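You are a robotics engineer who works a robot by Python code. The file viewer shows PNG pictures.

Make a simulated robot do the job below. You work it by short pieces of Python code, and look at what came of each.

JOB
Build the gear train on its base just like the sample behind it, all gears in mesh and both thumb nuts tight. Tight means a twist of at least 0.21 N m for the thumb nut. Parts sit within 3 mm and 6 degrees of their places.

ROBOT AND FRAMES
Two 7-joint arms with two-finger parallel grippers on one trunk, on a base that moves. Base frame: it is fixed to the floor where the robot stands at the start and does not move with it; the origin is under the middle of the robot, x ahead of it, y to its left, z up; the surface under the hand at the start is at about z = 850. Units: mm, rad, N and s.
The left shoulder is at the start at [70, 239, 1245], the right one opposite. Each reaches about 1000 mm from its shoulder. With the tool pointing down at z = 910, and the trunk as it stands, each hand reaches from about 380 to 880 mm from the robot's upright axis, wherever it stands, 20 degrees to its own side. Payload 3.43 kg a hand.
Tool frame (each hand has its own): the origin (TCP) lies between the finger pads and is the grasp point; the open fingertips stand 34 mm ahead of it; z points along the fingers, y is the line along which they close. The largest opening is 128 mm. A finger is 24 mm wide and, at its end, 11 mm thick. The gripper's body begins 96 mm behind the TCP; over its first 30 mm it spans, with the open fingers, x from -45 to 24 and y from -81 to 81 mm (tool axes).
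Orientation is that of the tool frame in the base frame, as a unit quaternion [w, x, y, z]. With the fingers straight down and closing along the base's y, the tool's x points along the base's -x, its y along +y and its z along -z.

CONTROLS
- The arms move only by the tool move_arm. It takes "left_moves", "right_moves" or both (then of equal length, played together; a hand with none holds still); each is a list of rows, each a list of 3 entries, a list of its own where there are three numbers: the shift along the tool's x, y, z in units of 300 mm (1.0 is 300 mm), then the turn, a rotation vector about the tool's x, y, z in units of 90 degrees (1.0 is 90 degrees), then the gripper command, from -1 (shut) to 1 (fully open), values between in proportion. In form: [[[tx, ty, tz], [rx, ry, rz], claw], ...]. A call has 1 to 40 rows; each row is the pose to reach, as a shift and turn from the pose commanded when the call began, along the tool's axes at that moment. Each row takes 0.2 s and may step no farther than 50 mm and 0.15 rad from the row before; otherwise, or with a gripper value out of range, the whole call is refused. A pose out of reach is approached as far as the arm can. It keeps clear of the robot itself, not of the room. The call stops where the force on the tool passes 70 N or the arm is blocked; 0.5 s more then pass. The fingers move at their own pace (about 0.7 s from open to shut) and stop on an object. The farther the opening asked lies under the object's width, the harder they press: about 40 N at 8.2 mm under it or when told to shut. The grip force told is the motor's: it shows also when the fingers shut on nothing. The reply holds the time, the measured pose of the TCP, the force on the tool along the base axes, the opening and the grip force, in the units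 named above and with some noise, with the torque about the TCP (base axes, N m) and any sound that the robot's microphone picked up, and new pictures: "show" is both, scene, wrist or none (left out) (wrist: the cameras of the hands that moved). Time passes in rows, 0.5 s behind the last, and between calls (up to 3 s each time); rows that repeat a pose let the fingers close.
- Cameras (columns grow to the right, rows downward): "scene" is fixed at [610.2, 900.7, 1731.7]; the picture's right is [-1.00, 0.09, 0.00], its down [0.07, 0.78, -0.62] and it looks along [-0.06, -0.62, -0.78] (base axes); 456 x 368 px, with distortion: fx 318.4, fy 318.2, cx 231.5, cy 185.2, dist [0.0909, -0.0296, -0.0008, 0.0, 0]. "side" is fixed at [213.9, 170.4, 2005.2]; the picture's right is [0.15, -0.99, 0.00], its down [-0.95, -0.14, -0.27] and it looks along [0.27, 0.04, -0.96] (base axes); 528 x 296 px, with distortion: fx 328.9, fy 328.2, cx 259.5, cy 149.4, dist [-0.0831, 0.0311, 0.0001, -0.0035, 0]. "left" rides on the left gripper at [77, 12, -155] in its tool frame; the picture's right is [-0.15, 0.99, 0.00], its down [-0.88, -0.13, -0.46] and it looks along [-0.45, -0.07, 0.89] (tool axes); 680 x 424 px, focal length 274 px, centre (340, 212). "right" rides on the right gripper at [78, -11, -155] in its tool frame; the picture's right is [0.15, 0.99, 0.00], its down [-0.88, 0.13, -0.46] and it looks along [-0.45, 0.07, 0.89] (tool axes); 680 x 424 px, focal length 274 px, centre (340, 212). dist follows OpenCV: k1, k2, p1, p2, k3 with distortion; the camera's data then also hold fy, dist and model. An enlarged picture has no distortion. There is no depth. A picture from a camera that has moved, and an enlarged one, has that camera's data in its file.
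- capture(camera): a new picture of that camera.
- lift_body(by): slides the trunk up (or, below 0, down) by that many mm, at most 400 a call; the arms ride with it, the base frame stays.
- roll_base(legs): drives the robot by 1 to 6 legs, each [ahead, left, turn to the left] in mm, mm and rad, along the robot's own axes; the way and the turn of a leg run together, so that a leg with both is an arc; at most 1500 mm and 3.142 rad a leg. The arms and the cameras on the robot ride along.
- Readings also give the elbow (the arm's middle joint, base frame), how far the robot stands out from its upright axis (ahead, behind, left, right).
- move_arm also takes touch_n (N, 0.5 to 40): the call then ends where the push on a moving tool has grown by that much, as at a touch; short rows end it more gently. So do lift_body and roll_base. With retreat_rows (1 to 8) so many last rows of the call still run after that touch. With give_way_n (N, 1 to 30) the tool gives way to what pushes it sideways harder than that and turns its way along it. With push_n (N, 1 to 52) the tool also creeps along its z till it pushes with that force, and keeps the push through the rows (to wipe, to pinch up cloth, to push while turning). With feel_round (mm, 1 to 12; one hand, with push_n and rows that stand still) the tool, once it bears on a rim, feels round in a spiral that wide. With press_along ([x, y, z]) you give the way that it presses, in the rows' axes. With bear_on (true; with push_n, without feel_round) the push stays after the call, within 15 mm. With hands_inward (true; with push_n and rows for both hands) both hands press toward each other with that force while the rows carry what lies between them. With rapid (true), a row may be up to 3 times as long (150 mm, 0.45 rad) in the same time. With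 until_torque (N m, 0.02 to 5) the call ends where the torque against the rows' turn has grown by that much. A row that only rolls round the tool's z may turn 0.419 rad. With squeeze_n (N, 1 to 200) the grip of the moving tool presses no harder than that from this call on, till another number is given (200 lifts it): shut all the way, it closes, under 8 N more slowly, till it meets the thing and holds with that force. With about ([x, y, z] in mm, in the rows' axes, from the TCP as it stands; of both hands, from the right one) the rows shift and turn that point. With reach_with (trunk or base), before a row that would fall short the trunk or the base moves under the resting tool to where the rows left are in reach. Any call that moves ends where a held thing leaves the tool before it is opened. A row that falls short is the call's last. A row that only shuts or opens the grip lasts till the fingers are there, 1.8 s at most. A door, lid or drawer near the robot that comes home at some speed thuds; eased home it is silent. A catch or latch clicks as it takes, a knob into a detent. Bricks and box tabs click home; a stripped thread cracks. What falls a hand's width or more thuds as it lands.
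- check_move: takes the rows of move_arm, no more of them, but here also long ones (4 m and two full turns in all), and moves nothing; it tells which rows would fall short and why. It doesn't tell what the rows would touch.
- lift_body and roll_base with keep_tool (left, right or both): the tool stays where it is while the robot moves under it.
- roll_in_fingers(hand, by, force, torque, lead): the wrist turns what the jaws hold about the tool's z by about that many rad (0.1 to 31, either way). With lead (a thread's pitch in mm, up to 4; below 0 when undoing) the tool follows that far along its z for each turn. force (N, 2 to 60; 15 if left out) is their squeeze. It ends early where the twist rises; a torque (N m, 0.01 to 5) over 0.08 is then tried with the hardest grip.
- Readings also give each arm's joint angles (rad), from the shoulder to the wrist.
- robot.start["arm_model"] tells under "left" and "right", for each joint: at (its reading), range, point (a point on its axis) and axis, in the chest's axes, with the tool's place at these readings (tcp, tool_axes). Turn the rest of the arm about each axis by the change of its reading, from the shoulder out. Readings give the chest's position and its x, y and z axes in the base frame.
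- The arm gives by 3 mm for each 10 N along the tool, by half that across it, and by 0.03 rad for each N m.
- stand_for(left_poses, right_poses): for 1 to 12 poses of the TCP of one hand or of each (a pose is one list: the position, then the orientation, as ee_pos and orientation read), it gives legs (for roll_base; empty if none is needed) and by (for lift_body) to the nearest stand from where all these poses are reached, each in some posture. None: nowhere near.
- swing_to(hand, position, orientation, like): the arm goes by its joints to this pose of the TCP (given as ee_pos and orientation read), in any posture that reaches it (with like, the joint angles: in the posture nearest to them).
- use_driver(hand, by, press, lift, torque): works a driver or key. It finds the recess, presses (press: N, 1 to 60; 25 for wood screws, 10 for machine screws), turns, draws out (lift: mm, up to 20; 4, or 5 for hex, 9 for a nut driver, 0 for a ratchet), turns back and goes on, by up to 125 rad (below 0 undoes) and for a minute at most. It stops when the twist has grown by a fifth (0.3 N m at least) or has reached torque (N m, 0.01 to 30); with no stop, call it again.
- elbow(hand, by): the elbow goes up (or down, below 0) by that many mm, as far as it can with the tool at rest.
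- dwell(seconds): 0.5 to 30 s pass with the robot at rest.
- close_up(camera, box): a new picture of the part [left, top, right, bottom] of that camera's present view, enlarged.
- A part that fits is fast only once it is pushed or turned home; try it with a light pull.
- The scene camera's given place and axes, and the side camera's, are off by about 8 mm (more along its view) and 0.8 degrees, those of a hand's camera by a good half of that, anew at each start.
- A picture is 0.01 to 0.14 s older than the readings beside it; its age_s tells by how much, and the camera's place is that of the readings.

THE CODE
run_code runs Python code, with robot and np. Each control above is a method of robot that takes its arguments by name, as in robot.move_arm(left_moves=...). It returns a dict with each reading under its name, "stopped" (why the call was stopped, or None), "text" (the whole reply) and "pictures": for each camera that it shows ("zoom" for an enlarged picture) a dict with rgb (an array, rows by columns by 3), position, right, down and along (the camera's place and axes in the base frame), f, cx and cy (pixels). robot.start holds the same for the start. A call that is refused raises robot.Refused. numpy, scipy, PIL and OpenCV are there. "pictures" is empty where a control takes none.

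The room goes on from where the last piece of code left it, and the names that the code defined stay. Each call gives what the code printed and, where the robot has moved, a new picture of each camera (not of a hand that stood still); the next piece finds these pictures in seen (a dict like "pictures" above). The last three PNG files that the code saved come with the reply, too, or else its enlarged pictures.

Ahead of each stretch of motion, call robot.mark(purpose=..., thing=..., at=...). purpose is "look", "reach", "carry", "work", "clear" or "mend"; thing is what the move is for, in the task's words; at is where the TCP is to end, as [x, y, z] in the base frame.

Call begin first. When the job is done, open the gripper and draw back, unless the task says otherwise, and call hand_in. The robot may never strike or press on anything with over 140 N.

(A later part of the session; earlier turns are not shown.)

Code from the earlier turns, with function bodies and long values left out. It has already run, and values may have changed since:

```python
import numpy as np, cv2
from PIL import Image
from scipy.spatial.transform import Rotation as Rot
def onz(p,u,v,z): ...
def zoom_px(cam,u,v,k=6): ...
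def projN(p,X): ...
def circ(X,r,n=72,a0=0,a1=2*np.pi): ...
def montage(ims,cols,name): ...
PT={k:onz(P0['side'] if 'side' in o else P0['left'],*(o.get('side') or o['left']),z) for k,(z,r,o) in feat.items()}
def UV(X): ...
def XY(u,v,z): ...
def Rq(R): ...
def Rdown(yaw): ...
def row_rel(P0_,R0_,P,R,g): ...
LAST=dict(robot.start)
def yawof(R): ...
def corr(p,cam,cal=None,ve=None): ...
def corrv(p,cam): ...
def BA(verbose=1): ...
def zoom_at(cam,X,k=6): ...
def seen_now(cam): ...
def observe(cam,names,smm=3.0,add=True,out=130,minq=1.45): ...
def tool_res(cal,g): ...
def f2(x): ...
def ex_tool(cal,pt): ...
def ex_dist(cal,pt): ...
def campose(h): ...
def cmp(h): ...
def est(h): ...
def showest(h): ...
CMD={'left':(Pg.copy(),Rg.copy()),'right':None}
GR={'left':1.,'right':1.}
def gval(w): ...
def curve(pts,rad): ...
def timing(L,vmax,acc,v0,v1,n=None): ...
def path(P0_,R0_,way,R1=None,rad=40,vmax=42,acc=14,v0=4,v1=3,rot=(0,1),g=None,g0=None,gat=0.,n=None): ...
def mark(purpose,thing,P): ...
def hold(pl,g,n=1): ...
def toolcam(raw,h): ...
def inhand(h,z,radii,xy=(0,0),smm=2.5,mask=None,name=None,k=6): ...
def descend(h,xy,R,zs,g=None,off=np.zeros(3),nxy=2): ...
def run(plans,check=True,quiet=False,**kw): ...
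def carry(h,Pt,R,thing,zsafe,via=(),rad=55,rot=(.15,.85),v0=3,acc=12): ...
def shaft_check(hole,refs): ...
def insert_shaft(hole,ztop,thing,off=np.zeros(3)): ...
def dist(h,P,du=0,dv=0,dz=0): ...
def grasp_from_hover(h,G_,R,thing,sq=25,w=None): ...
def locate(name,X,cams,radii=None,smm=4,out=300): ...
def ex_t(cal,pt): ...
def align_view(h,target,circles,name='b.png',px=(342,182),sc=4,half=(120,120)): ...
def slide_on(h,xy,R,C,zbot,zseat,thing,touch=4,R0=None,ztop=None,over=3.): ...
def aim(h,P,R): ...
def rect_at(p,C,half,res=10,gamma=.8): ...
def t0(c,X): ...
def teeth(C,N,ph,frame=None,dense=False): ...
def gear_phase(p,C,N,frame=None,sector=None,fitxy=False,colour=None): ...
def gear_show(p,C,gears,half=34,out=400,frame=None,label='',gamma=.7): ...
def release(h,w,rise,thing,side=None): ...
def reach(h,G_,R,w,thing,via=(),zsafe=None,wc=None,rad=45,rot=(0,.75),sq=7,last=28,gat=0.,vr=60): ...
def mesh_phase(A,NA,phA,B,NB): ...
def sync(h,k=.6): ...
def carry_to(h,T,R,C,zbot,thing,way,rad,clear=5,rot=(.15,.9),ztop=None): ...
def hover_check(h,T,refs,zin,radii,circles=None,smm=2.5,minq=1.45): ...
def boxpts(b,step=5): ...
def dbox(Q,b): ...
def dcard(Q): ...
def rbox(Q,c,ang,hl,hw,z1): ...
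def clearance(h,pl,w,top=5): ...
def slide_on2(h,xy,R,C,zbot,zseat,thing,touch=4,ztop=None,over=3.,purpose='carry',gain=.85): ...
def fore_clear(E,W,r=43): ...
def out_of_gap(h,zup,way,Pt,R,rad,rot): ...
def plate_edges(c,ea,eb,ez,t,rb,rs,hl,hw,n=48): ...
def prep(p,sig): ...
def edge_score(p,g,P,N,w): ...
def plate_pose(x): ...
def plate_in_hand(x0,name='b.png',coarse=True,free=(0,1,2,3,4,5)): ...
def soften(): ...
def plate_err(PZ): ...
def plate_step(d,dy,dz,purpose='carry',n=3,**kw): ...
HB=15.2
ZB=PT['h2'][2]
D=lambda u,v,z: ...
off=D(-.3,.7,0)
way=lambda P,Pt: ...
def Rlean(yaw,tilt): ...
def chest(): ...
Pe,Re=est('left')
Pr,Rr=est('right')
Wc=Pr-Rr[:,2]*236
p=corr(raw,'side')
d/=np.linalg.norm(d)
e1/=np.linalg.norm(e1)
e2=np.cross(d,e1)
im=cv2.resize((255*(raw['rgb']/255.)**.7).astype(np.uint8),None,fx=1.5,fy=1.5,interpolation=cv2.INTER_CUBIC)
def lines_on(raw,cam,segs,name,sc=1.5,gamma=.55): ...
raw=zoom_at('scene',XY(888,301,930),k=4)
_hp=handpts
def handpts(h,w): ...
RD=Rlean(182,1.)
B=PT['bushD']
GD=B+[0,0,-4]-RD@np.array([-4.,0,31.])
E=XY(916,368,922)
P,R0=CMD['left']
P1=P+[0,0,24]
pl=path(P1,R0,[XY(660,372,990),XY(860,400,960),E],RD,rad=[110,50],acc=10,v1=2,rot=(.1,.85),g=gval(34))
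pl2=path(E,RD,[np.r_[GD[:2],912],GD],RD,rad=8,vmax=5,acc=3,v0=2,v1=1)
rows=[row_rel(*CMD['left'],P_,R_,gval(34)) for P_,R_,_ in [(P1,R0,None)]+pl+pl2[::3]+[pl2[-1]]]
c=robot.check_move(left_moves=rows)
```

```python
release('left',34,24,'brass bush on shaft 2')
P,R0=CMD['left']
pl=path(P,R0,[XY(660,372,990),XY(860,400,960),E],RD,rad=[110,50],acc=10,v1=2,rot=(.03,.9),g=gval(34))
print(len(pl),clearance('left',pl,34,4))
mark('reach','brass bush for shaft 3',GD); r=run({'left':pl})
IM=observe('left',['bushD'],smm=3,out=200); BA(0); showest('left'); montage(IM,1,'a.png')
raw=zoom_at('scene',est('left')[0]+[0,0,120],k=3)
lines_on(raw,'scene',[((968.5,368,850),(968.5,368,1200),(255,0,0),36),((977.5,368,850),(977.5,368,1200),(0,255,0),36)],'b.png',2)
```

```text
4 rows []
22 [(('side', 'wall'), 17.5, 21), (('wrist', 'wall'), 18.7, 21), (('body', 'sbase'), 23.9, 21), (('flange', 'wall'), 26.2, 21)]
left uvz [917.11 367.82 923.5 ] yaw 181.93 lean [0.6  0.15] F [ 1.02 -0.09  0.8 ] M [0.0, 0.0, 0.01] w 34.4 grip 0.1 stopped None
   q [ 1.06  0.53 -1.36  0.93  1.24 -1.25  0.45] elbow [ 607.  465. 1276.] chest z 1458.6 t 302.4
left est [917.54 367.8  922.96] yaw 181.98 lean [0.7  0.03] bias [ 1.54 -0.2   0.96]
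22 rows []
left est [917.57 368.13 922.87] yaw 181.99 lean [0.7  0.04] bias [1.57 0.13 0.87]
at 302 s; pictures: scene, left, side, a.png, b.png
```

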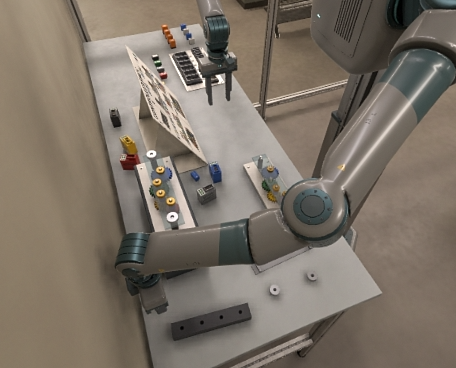

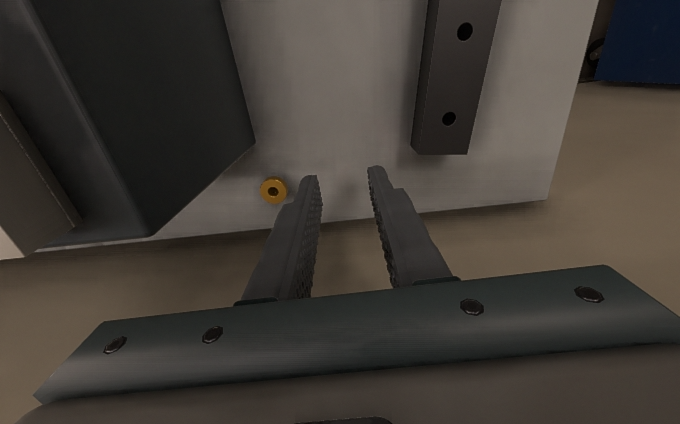

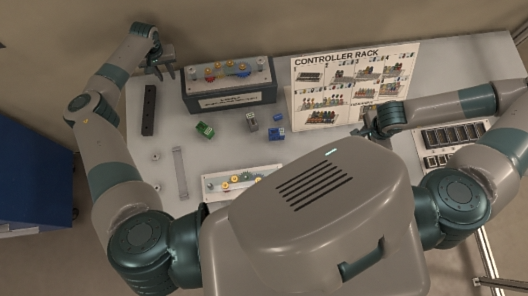

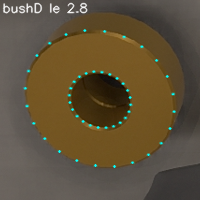

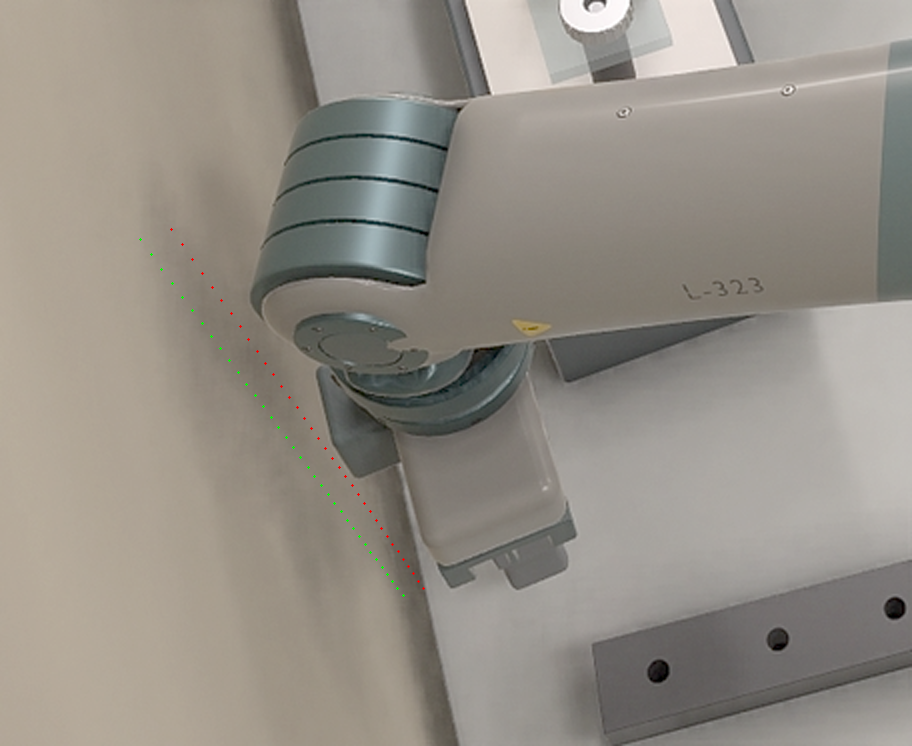

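```python
p=corrv(seen_now('left'),'left')
print('wall foot',[UV(onz(p,*q,0.)) for q in [(582,81.5),(592,81)]],'table edge',[UV(onz(p,*q,849.3)) for q in [(547,199),(200,235)]],'ped corner',UV(onz(p,255.5,145,849.3)),UV(onz(p,152,236,990)))
sync('left',.8)
P,R0=CMD['left']
pl2=path(P,RD,[np.r_[GD[:2],910],GD],RD,rad=8,vmax=5,acc=3,v0=2,v1=1)
print(len(pl2),clearance('left',pl2,34,4))
mark('reach','brass bush for shaft 3',GD); r=run({'left':pl2},touch_n=5)
IM=observe('left',['bushD'],smm=3,out=200); BA(0); showest('left')
zinD=((est('left')[1].T@(PT['bushD']-est('left')[0]))*[1,-1,-1])[2]
C,im=inhand('left',zinD,[4.45,10.8],xy=(-4,0),smm=4); print(C); montage(IM+[cv2.resize(im,(200,200))],2,'a.png')
raw=zoom_at('scene',est('left')[0]+[0,0,120],k=3)
lines_on(raw,'scene',[((968.5,310,850),(968.5,310,1200),(255,0,0),36),((977.5,310,850),(977.5,310,1200),(0,255,0),36)],'b.png',2)
```

```text
wall foot [array([ 982.01, 1220.77,    0.  ]), array([ 984.43, 1255.44,    0.  ])] table edge [array([966.74, 545.54, 849.3 ]), array([967.36, 225.62, 849.3 ])] ped corner [889.7  300.16 849.3 ] [886.92 303.19 990.  ]
17 [(('body', 'ped'), 7.6, 15), (('side', 'wall'), 12.6, 14), (('wrist', 'wall'), 13.7, 14), (('body', 'sbase'), 16.5, 5)]
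left uvz [919.17 309.29 892.3 ] yaw 181.82 lean [0.71 0.14] F [-0.38 -0.93  0.4 ] M [0.02, -0.01, 0.0] w 34.4 grip 0.0 stopped None
   q [ 1.04  0.41 -1.4   0.85  1.22 -1.2   0.5 ] elbow [ 618.  419. 1258.] chest z 1457.8 t 306.2
left est [919.5  308.43 891.03] yaw 181.95 lean [0.69 0.08] bias [-1.45 -1.12 -0.29]
17 rows []
left est [919.95 308.98 891.22] yaw 181.95 lean [0.69 0.08] bias [-0.99 -0.57 -0.1 ]
[ -5.16  -0.24 -27.11]
at 306 s; pictures: scene, left, side, a.png, b.png
```

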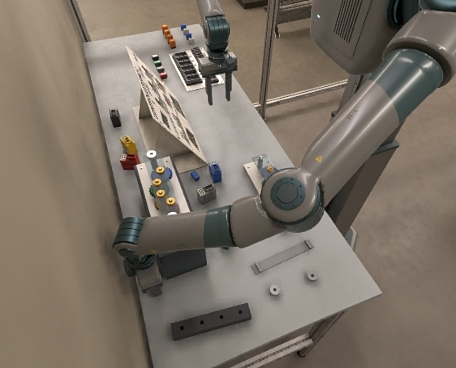

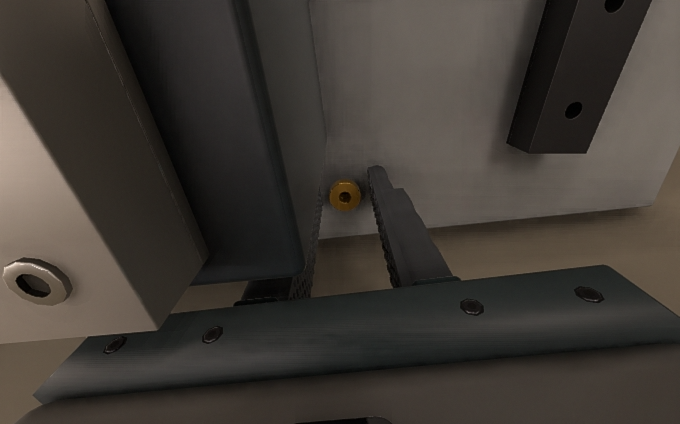

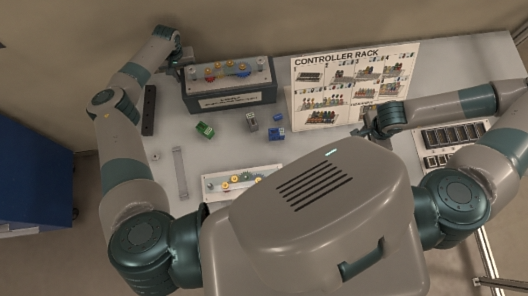

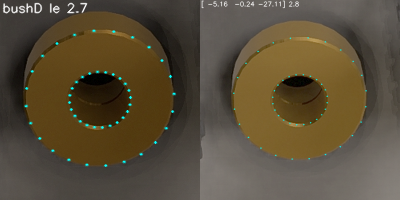

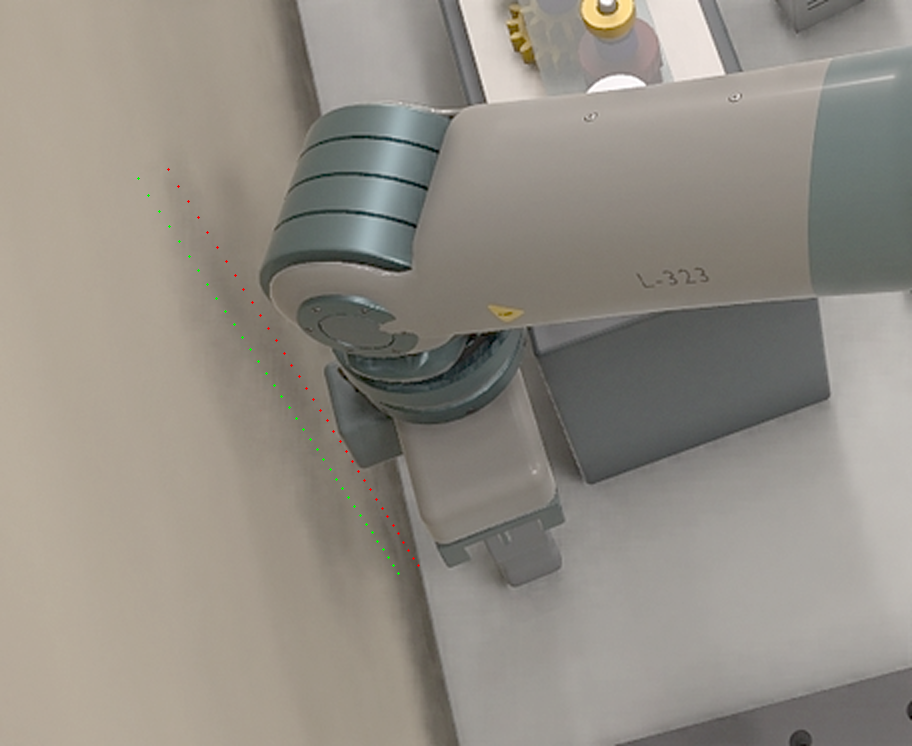

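```python
P,R=CMD['left']; P2=P+D(2.0,.1,0)
mark('reach','brass bush for shaft 3',P2)
r=run({'left':[(P2,R,gval(30)),(P2,R,gval(26)),(P2,R,gval(18.5)),(P2,R,gval(18.5))]},squeeze_n=7.5)
Cd,im=inhand('left',zinD,[4.45,10.8],xy=(-3,-.5),smm=3); print(Cd); montage([im],1,'a.png')
P,R0=CMD['left']; T3=PT['t3']; print(UV(T3))
R3=Rlean(90,.8)
Pt=np.r_[T3[:2]-(R3@np.array([Cd[0]+.2,-Cd[1],-zinD+HB]))[:2],T3[2]-zinD+HB+5]
wayD=[P+[0,0,24],XY(917,385,935),XY(700,390,990),np.r_[Pt[:2],988],Pt]
plD=path(P,R0,wayD,R3,rad=[12,35,110,10],acc=8,v0=3,v1=1,rot=(.14,.92))
print(len(plD),clearance('left',plD,22,5),UV(Pt))
for q in plD: print(UV(q[0]).round(),round(yawof(q[1])),end=' | ')
```

```text
left uvz [922.34 310.12 892.  ] yaw 181.93 lean [0.61 0.27] F [ 0.07 -0.12  0.3 ] M [-0.02, -0.01, -0.03] w 21.4 grip 6.0 stopped None
   q [ 1.04  0.41 -1.4   0.83  1.22 -1.2   0.48] elbow [ 620.  418. 1261.] chest z 1457.8 t 308.3
left est [922.42 309.47 890.7 ] yaw 181.97 lean [0.73 0.1 ] bias [-0.53 -0.18 -0.62]
4 rows []
[ -2.57  -0.76 -27.11]
[488.23 126.49 926.85]
25 [(('body', 'ped'), 9.8, 0), (('side', 'wall'), 10.6, 0), (('wrist', 'wall'), 11.7, 0), (('body', 'sbase'), 18.9, 0), (('flange', 'wall'), 19.2, 0)] [487.48 129.45 974.15]
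[923. 310. 896.] 182 | [923. 310. 906.] 182 | [922. 319. 918.] 182 | [921. 339. 923.] 182 | [917. 363. 930.] 182 | [898. 383. 939.] 180 | [866. 386. 948.] 176 | [833. 387. 956.] 171 | [800. 388. 965.] 165 | [768. 385. 972.] 158 | [735. 378. 979.] 151 | [704. 366. 984.] 143 | [676. 348. 987.] 135 | [650. 326. 989.] 128 | [628. 301. 989.] 120 | [606. 275. 989.] 113 | [585. 249. 989.] 106 | [564. 223. 989.] 100 | [543. 197. 989.] 95 | [524. 175. 988.] 92 | [509. 156. 988.] 90 | [497. 141. 988.] 90 | [489. 131. 985.] 90 | [487. 129. 978.] 90 | [487. 129. 974.] 90 |
at 308 s; pictures: scene, left, side, a.png
```

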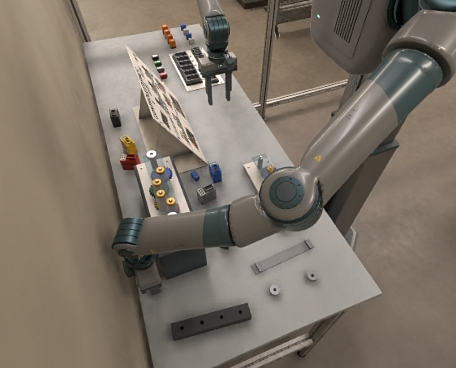

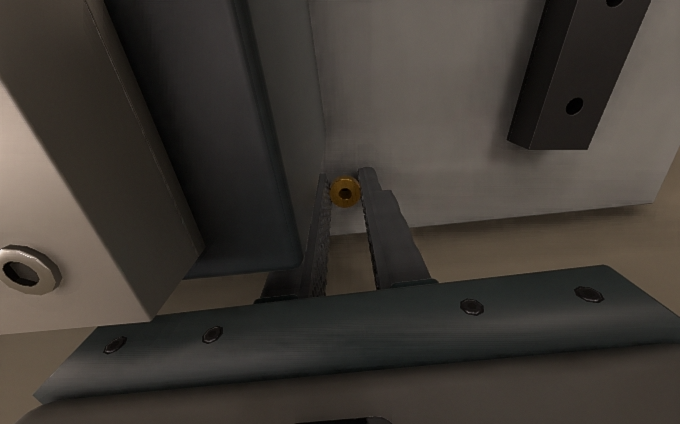

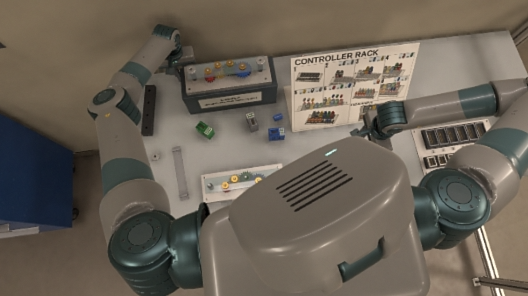

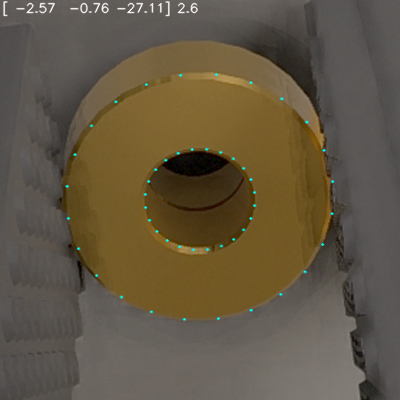

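```python
mark('carry','brass bush for shaft 3',Pt); r=run({'left':plD})
zinD=-26.9
IM=observe('left',['t1','t2','studR','studL'],smm=2.5,out=180); soften(); BA(0); showest('left')
Cd2,im=inhand('left',zinD,[4.45,10.8],xy=Cd[:2]); print(Cd2); montage(IM+[cv2.resize(im,(180,180))],7,'a.png')
align_view('left',PT['t3'],[(Cd2,4.45),(Cd2,10.8),(Cd2+[.2,0,-HB],4.3)],px=(342,178),sc=2,half=(220,190))
```

```text
left uvz [485.09 130.45 974.6 ] yaw 89.82 lean [-0.25 -0.62] F [ 1.05 -0.31 -0.7 ] M [0.04, 0.02, -0.01] w 21.4 grip 5.9 stopped None
   q [ 0.89  0.52 -1.75  2.37  0.78 -1.64  0.3 ] elbow [ 564.  465. 1209.] chest z 1457.5 t 313.6
left est [486.29 129.87 975.1 ] yaw 89.81 lean [-0.12 -0.78] bias [-1.18  0.42  0.94]
25 rows []
left est [485.9  130.48 974.85] yaw 89.82 lean [-0.13 -0.75] bias [-1.58  1.04  0.7 ]
[ -2.61  -0.73 -26.9 ]
target in tool [ -3.38  -2.47 -48.01]
at 314 s; pictures: scene, left, side, a.png, b.png
```

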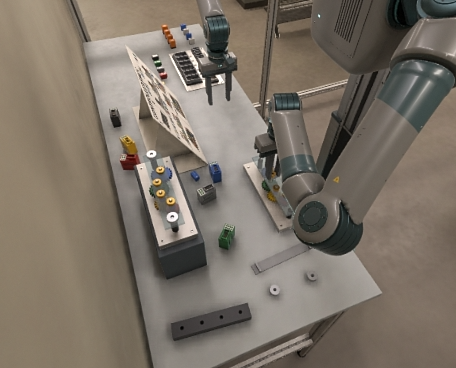

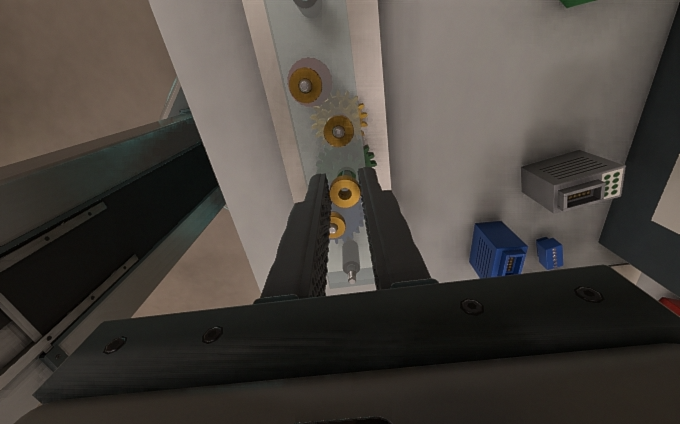

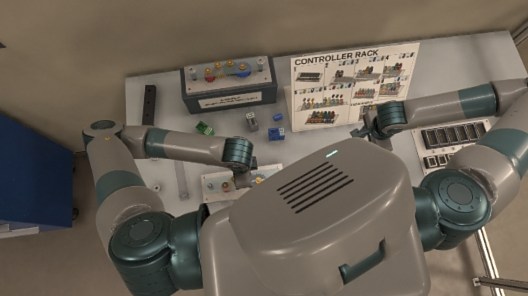

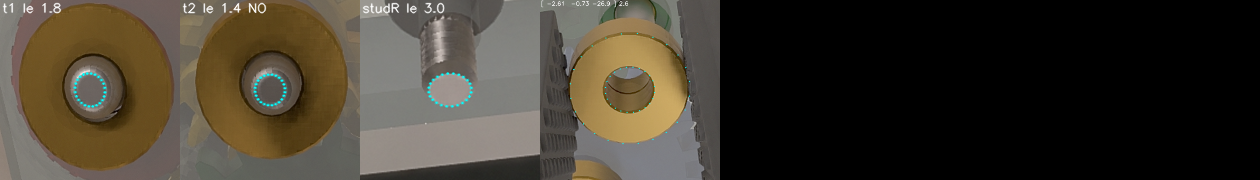

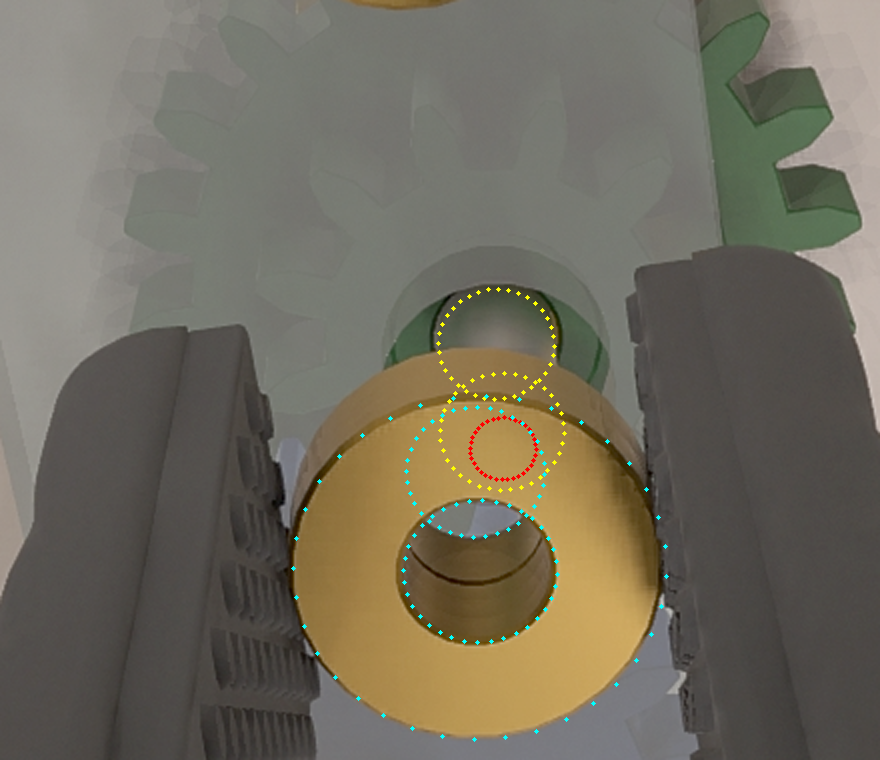

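```python
tgt=.65*PT['t3']+.35*(PT['h3']+off); print(UV(tgt))
e=slide_on2('left',tgt,R3,Cd2+[.2,0,0],zinD-HB,ZB+53-HB,'brass bush on shaft 3',touch=4,over=1.2,gain=.75)
IM=observe('left',['t1','t2','studR'],smm=2.5,out=180); soften(); BA(0); showest('left')
C,im=inhand('left',zinD,[10.8],xy=Cd[:2]); print(C, 'top above base',est('left')[0][2]+zinD-ZB)
montage(IM+[cv2.resize(im,(180,180))],5,'a.png')
p=zoom_px('left',342,180); Image.fromarray(cv2.resize((255*(p['rgb']/255.)**.7).astype(np.uint8),None,fx=1.5,fy=1.5,interpolation=cv2.INTER_CUBIC)).save('b.png')
p=zoom_at('scene',PT['t2']); Image.fromarray(cv2.resize((255*(p['rgb']/255.)**.7).astype(np.uint8),None,fx=2,fy=2,interpolation=cv2.INTER_CUBIC)).save('c.png')
```

```text
[488.   126.26 906.72]
side error [ 1.47 -1.25]
left uvz [488.34 127.71 949.8 ] yaw 89.82 lean [-0.21 -0.87] F [ 0.26 -0.18  1.2 ] M [-0.03, -0.05, 0.02] w 21.3 grip 5.4 stopped None
   q [ 0.85  0.52 -1.77  2.31  0.73 -1.59  0.27] elbow [ 556.  463. 1198.] chest z 1457.5 t 316.0
left est [487.1  128.63 948.88] yaw 89.81 lean [-0.13 -0.84] bias [-1.48  0.13  0.88]
10 rows []
seat error -0.1
left est [487.63 128.44 948.85] yaw 89.80 lean [-0.13 -0.84] bias [-0.95 -0.07  0.85]
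[ -2.42  -0.63 -26.9 ] top above base 52.45383979606993
at 316 s; pictures: scene, left, side, a.png, b.png, c.png
```

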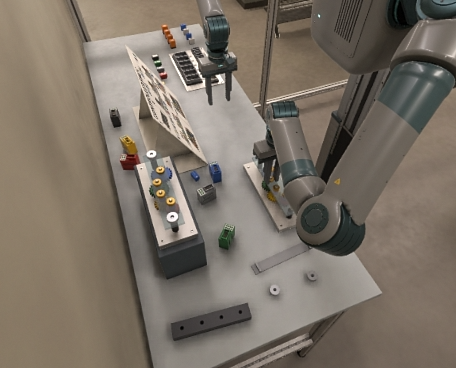

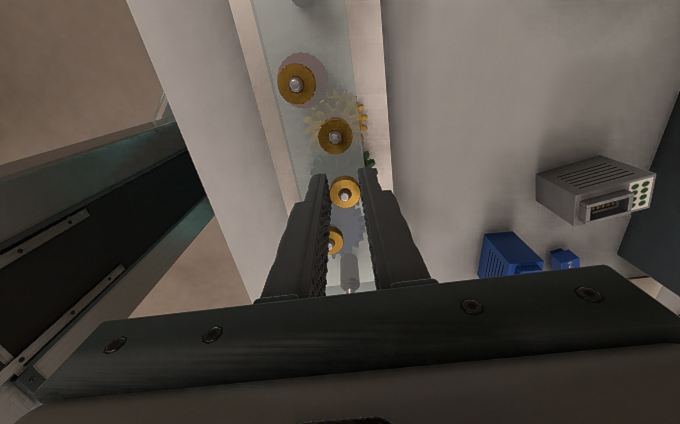

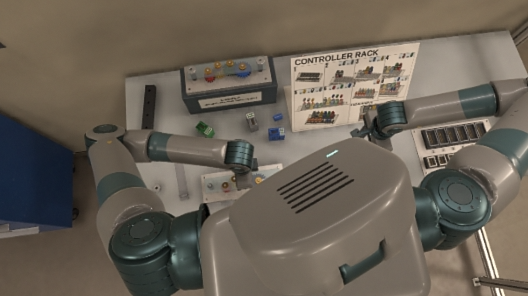

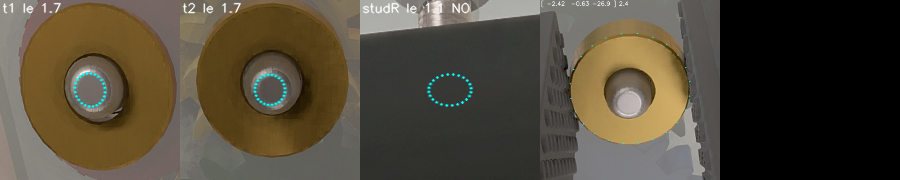

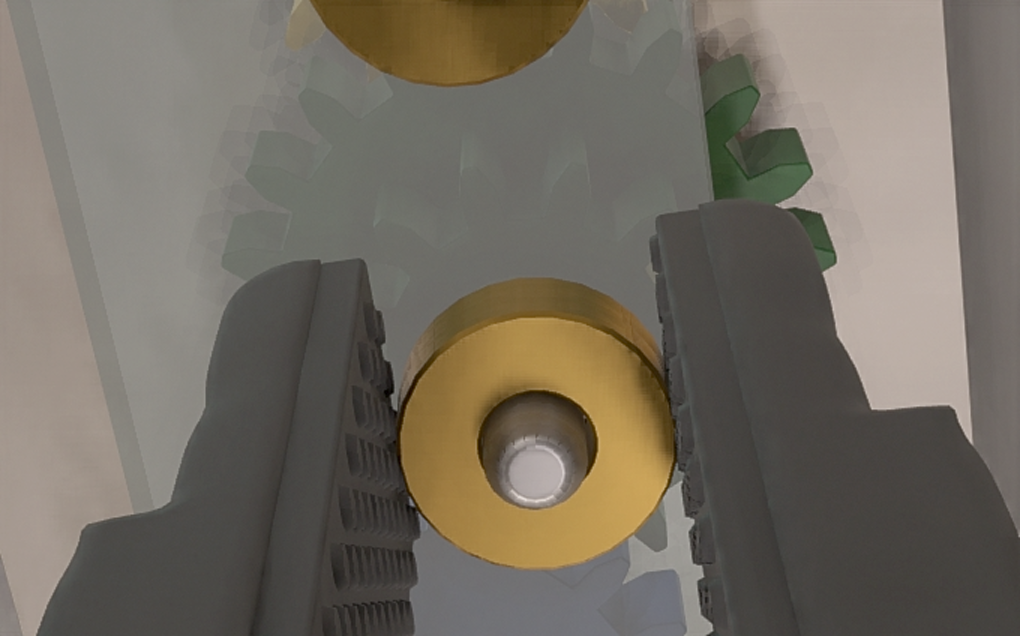

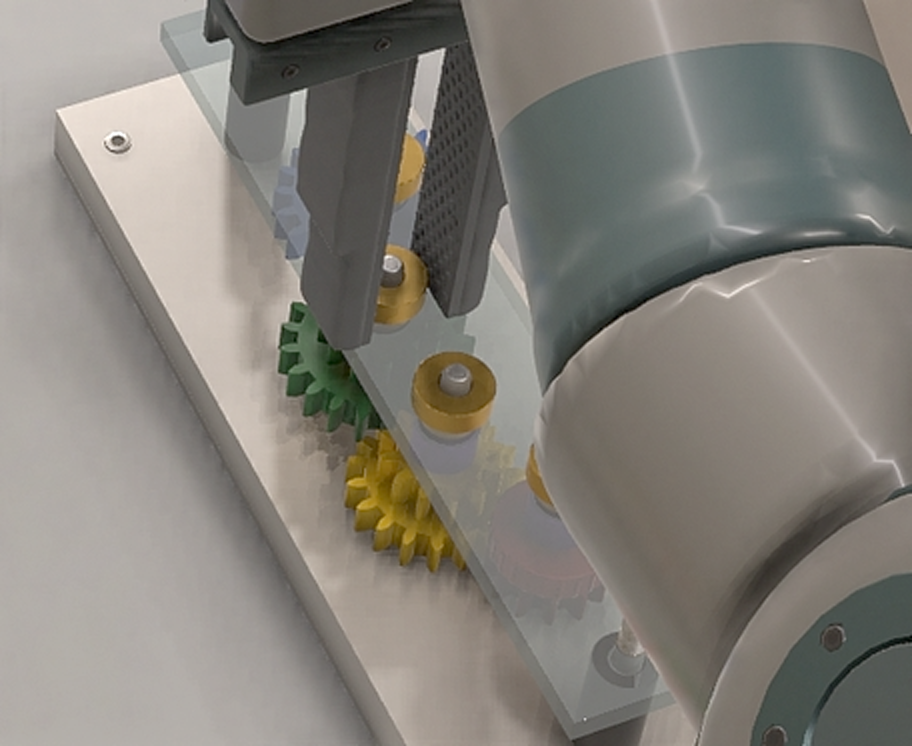

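```python
sync('left',.5)
release('left',34,24,'brass bush on shaft 3')
R180=Rdown(180); G=PT['nutA']+[0,0,25.]
P,R0=CMD['left']
r=reach('left',G,R180,40,'thumb nut for the left stud',via=[XY(525,270,985)],zsafe=965,wc=None,vr=90,rot=(0.02,.85))
IM=observe('left',['nutA','nutB','scrA','scrB','studL'],smm=3,out=200); BA(0); showest('left')
zinN=PT['nutA'][2]-est('left')[0][2]
C,im=inhand('left',zinN,[4.6,13.8],smm=4); print(C)
montage(IM+[cv2.resize(im,(200,200))],6,'a.png')
p=zoom_px('left',342,180); Image.fromarray(cv2.resize((255*(p['rgb']/255.)**.9).astype(np.uint8),None,fx=1.5,fy=1.5,interpolation=cv2.INTER_CUBIC)).save('b.png')
p=zoom_at('scene',PT['nutB']); Image.fromarray(cv2.resize((255*(p['rgb']/255.)**.9).astype(np.uint8),None,fx=2,fy=2,interpolation=cv2.INTER_CUBIC)).save('c.png')
```

```text
4 rows []
left uvz [508.1  444.26 889.3 ] yaw 179.84 lean [-0.27  0.5 ] F [ 0.68 -0.52 -1.  ] M [0.01, -0.02, 0.0] w 40.2 grip 0.2 stopped None
   q [ 0.56  1.25 -1.5   2.11  0.76 -1.03  1.09] elbow [ 358.  676. 1322.] chest z 1460.1 t 323.3
left est [506.74 444.44 889.91] yaw 179.83 lean [-0.08  0.45] bias [-0.39  2.46  0.95]
24 rows []
left est [507.37 443.99 889.07] yaw 179.96 lean [-0.01  0.47] bias [0.24 2.02 0.11]
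[  0.15   2.1  -24.96]
at 323 s; pictures: scene, left, side, a.png, b.png, c.png
```

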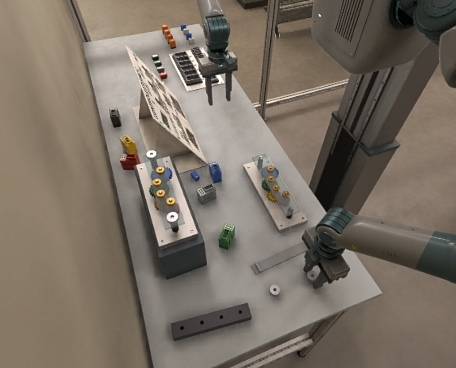

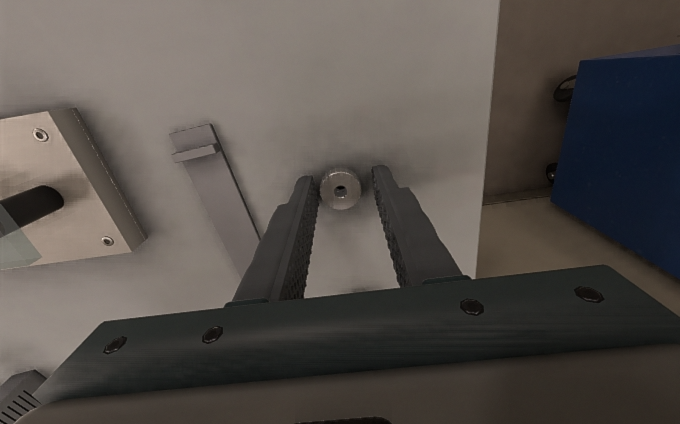

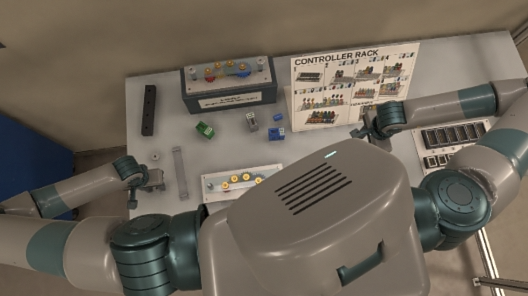

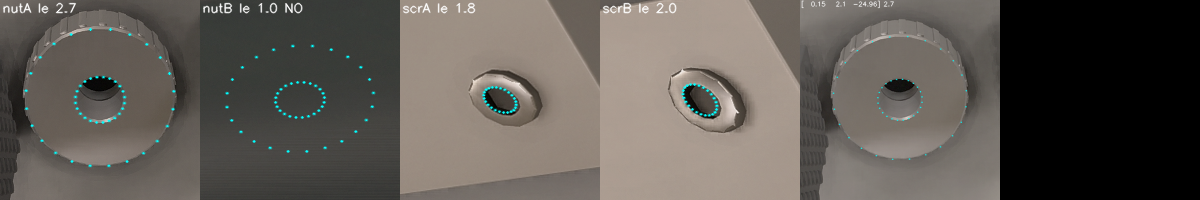

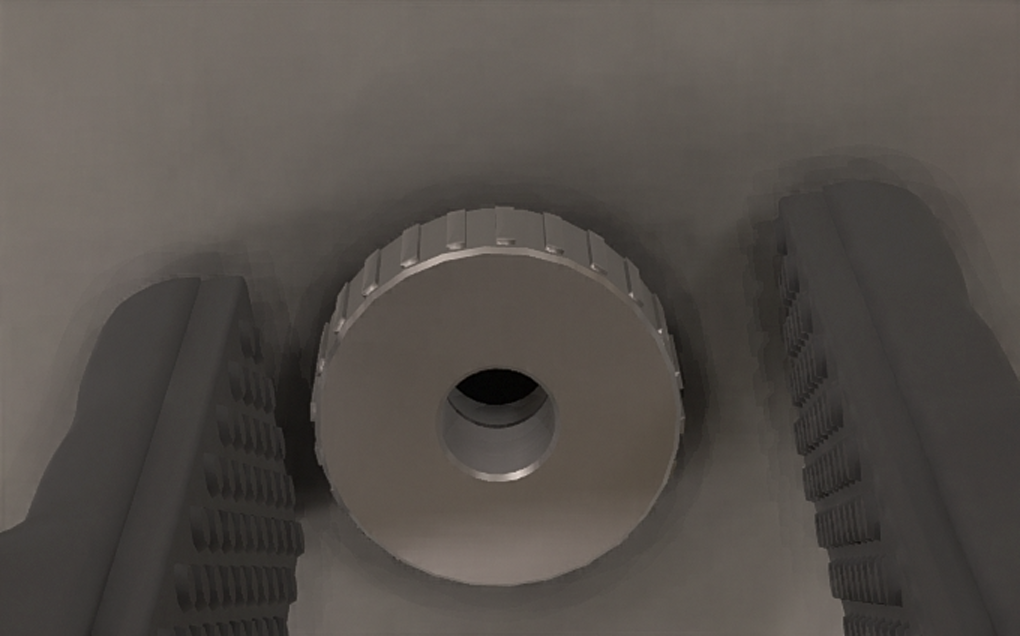

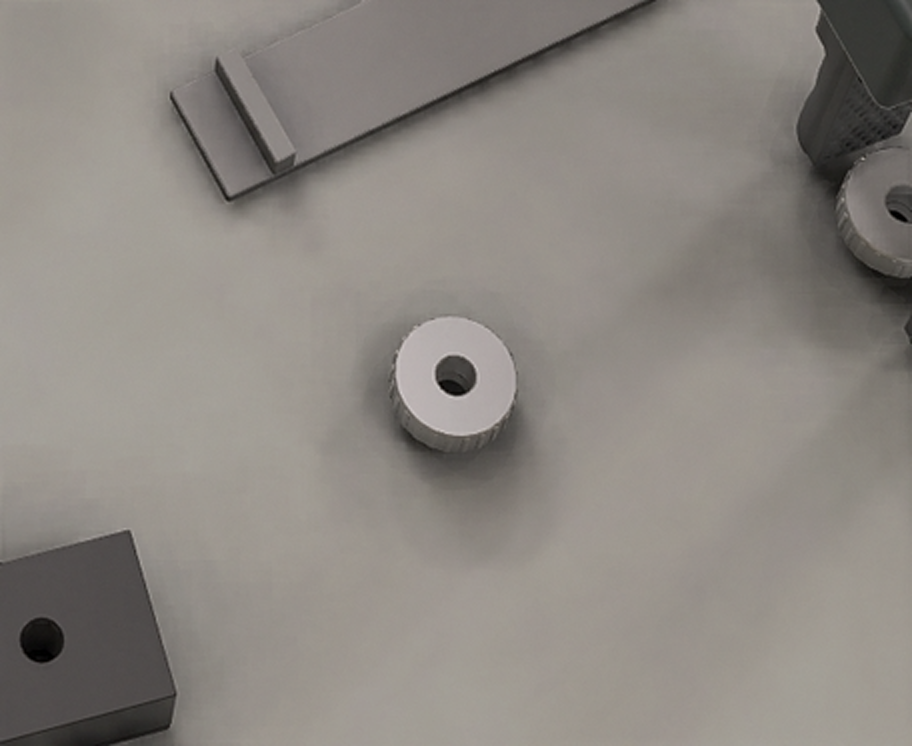

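```python
P,R=CMD['left']; P2=P+D(-.1,-2.2,0)
mark('reach','thumb nut for the left stud',P2)
r=run({'left':[(P2,R,gval(36)),(P2,R,gval(32)),(P2,R,gval(24.3)),(P2,R,gval(24.3))]},squeeze_n=9)
IM=observe('left',['scrA','scrB'],smm=3,out=200); BA(0); showest('left')
zinN=(zinN+PT['nutA'][2]-est('left')[0][2])/2
Cn,im=inhand('left',zinN,[4.6,13.8],smm=3); print(Cn)
montage(IM+[cv2.resize(im,(200,200))],6,'a.png')
HN=PT['nutA'][2]-849.3; print('nut height',HN)
S=PT['studL']; R265=Rdown(265); P,R0=CMD['left']
Pt=np.r_[S[:2]-(R265@[Cn[0],-Cn[1],0])[:2],S[2]-zinN+HN+4.5]
plN=path(P,R0,[np.r_[P[:2],972],XY(500,310,981),np.r_[Pt[:2],980],Pt],R265,rad=[45,30,8],acc=10,v0=3,v1=1,rot=(.1,.92))
print(len(plN),UV(Pt))
print(robot.check_move(left_moves=[row_rel(*CMD['left'],P_,R_,GR['left']) for P_,R_,_ in plN]+[row_rel(*CMD['left'],Pt-[0,0,10],Rdown(265),GR['left'])])['text'])
```

```text
left uvz [508.16 441.32 891.3 ] yaw 179.95 lean [0.03 0.23] F [-0.35 -0.83  0.7 ] M [-0.01, 0.01, 0.04] w 27.5 grip 9.4 stopped None
   q [ 0.56  1.25 -1.5   2.12  0.75 -1.03  1.09] elbow [ 358.  674. 1320.] chest z 1460.0 t 325.0
left est [508.35 440.96 889.78] yaw 179.90 lean [-0.07  0.16] bias [1.32 1.18 0.82]
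4 rows []
left est [508.18 440.73 889.82] yaw 179.83 lean [-0.01  0.15] bias [1.15 0.95 0.87]
[  0.03  -0.53 -25.32]
nut height 14.833858572305985
26 [479.61 250.48 969.78]
every row is in reach
at 325 s; pictures: scene, left, side, a.png
```

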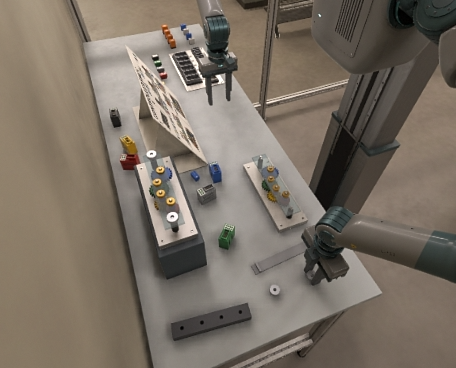

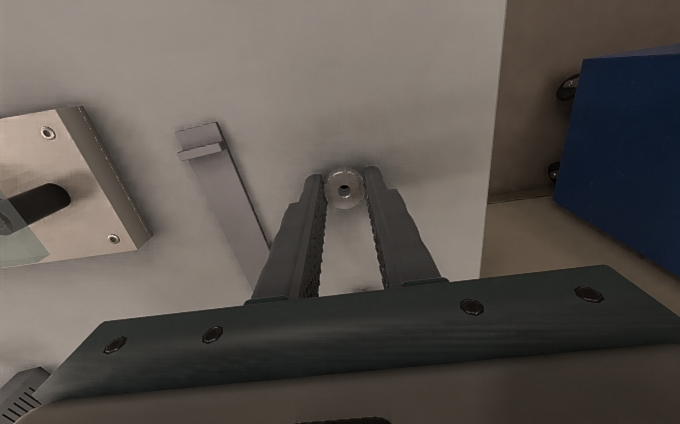

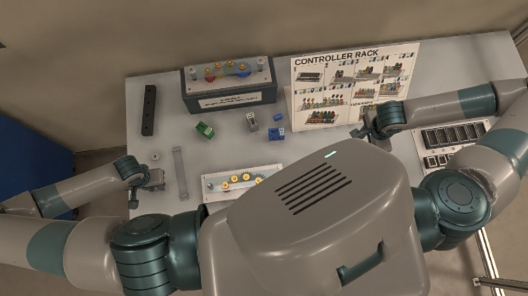

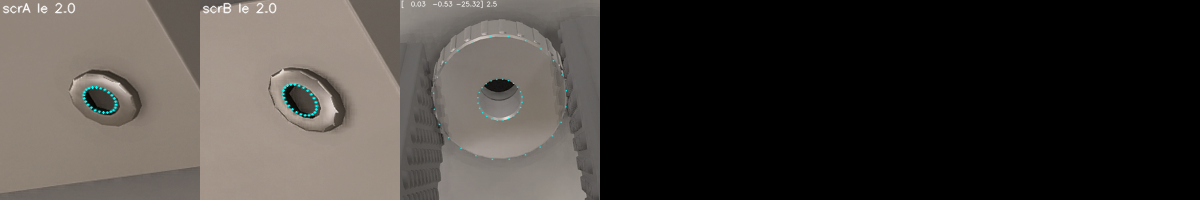

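```python
def path2(P0_,R0_,way,R1,rad,acc=10,v0=3,v1=1,g=None,skip=(1,1),maxr=.135):
    C,s=curve([P0_]+list(way),rad); L=s[-1]; rv=Rot.from_matrix(R1@R0_.T).as_rotvec(); n=None
    while True:
        ss=timing(L,42,acc,v0,v1,n); N=len(ss); m=N-sum(skip)
        w=np.minimum(1,np.minimum(np.arange(1,m+1),np.arange(m,0,-1))/2.5); w=np.r_[np.zeros(skip[0]),w/w.sum(),np.zeros(skip[1])]
        if w.max()*np.linalg.norm(rv)<maxr: break
        n=N+1
    return [(np.array([np.interp(x,s,C[:,i]) for i in range(3)]),Rot.from_rotvec(rv*f).as_matrix()@R0_,g) for x,f in zip(ss,np.cumsum(w))]
plN=path2(P,R0,[np.r_[P[:2],972],XY(500,310,981),np.r_[Pt[:2],980],Pt],R265,[45,30,8]); print(len(plN))
mark('carry','thumb nut for the left stud',Pt); r=run({'left':plN})
IM=observe('left',['t1','t2','t3','scrA','scrB'],smm=2.5,out=180); soften(); BA(0); showest('left')
Cn2,im=inhand('left',zinN,[4.6,13.8]); print(Cn2); montage(IM+[cv2.resize(im,(180,180))],7,'a.png')
def stud_view(S,C,zin_,name='b.png'):
    h='left'; raw=zoom_px(h,342,180); p=toolcam(raw,h); Pe,Re=est(h); T=(Re.T@(S-Pe))*[1,-1,-1]; print('stud top in tool',T)
    x0,y0,sc=190,30,3
    im=cv2.resize((255*(raw['rgb'][y0:y0+340,x0:x0+300]/255.)**.7).astype(np.uint8),None,fx=sc,fy=sc,interpolation=cv2.INTER_CUBIC)
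    for C_,r_,col in [(T,3,(255,0,0)),(T-[0,0,1],4,(255,0,0)),(T-[0,0,10.7],4,(255,255,0)),(T-[0,0,18.7],9,(0,255,0)),(C,4.6,(0,255,255)),(C,13.8,(0,255,255)),(C-[0,0,HN],4.3,(0,255,255))]:
        for q in (projN(p,circ(C_,r_,36))-[x0,y0])*sc: cv2.circle(im,(int(q[0]),int(q[1])),2,col,-1)
    Image.fromarray(im).save(name); return T
T=stud_view(PT['studL'],Cn2,zinN)
p=zoom_at('scene',PT['studL']); Image.fromarray(cv2.resize((255*(p['rgb']/255.)**.8).astype(np.uint8),None,fx=2,fy=2,interpolation=cv2.INTER_CUBIC)).save('c.png')
```

```text
15
left uvz [479.28 250.31 969.5 ] yaw 265.01 lean [-0.19  0.28] F [ 0.54  0.05 -0.6 ] M [0.03, 0.01, 0.02] w 27.5 grip 9.6 stopped None
   q [ 0.47  0.85 -1.29  2.46  0.68 -1.7   2.93] elbow [ 414.  583. 1191.] chest z 1457.2 t 328.4
left est [479.64 251.08 970.15] yaw 265.02 lean [-0.32  0.41] bias [0.04 0.61 0.37]
15 rows []
left est [480.06 251.05 970.04] yaw 265.00 lean [-0.29  0.41] bias [0.45 0.58 0.26]
[  0.08  -0.71 -25.32]
stud top in tool [  0.94  -0.7  -44.88]
at 328 s; pictures: scene, left, side, a.png, b.png, c.png
```

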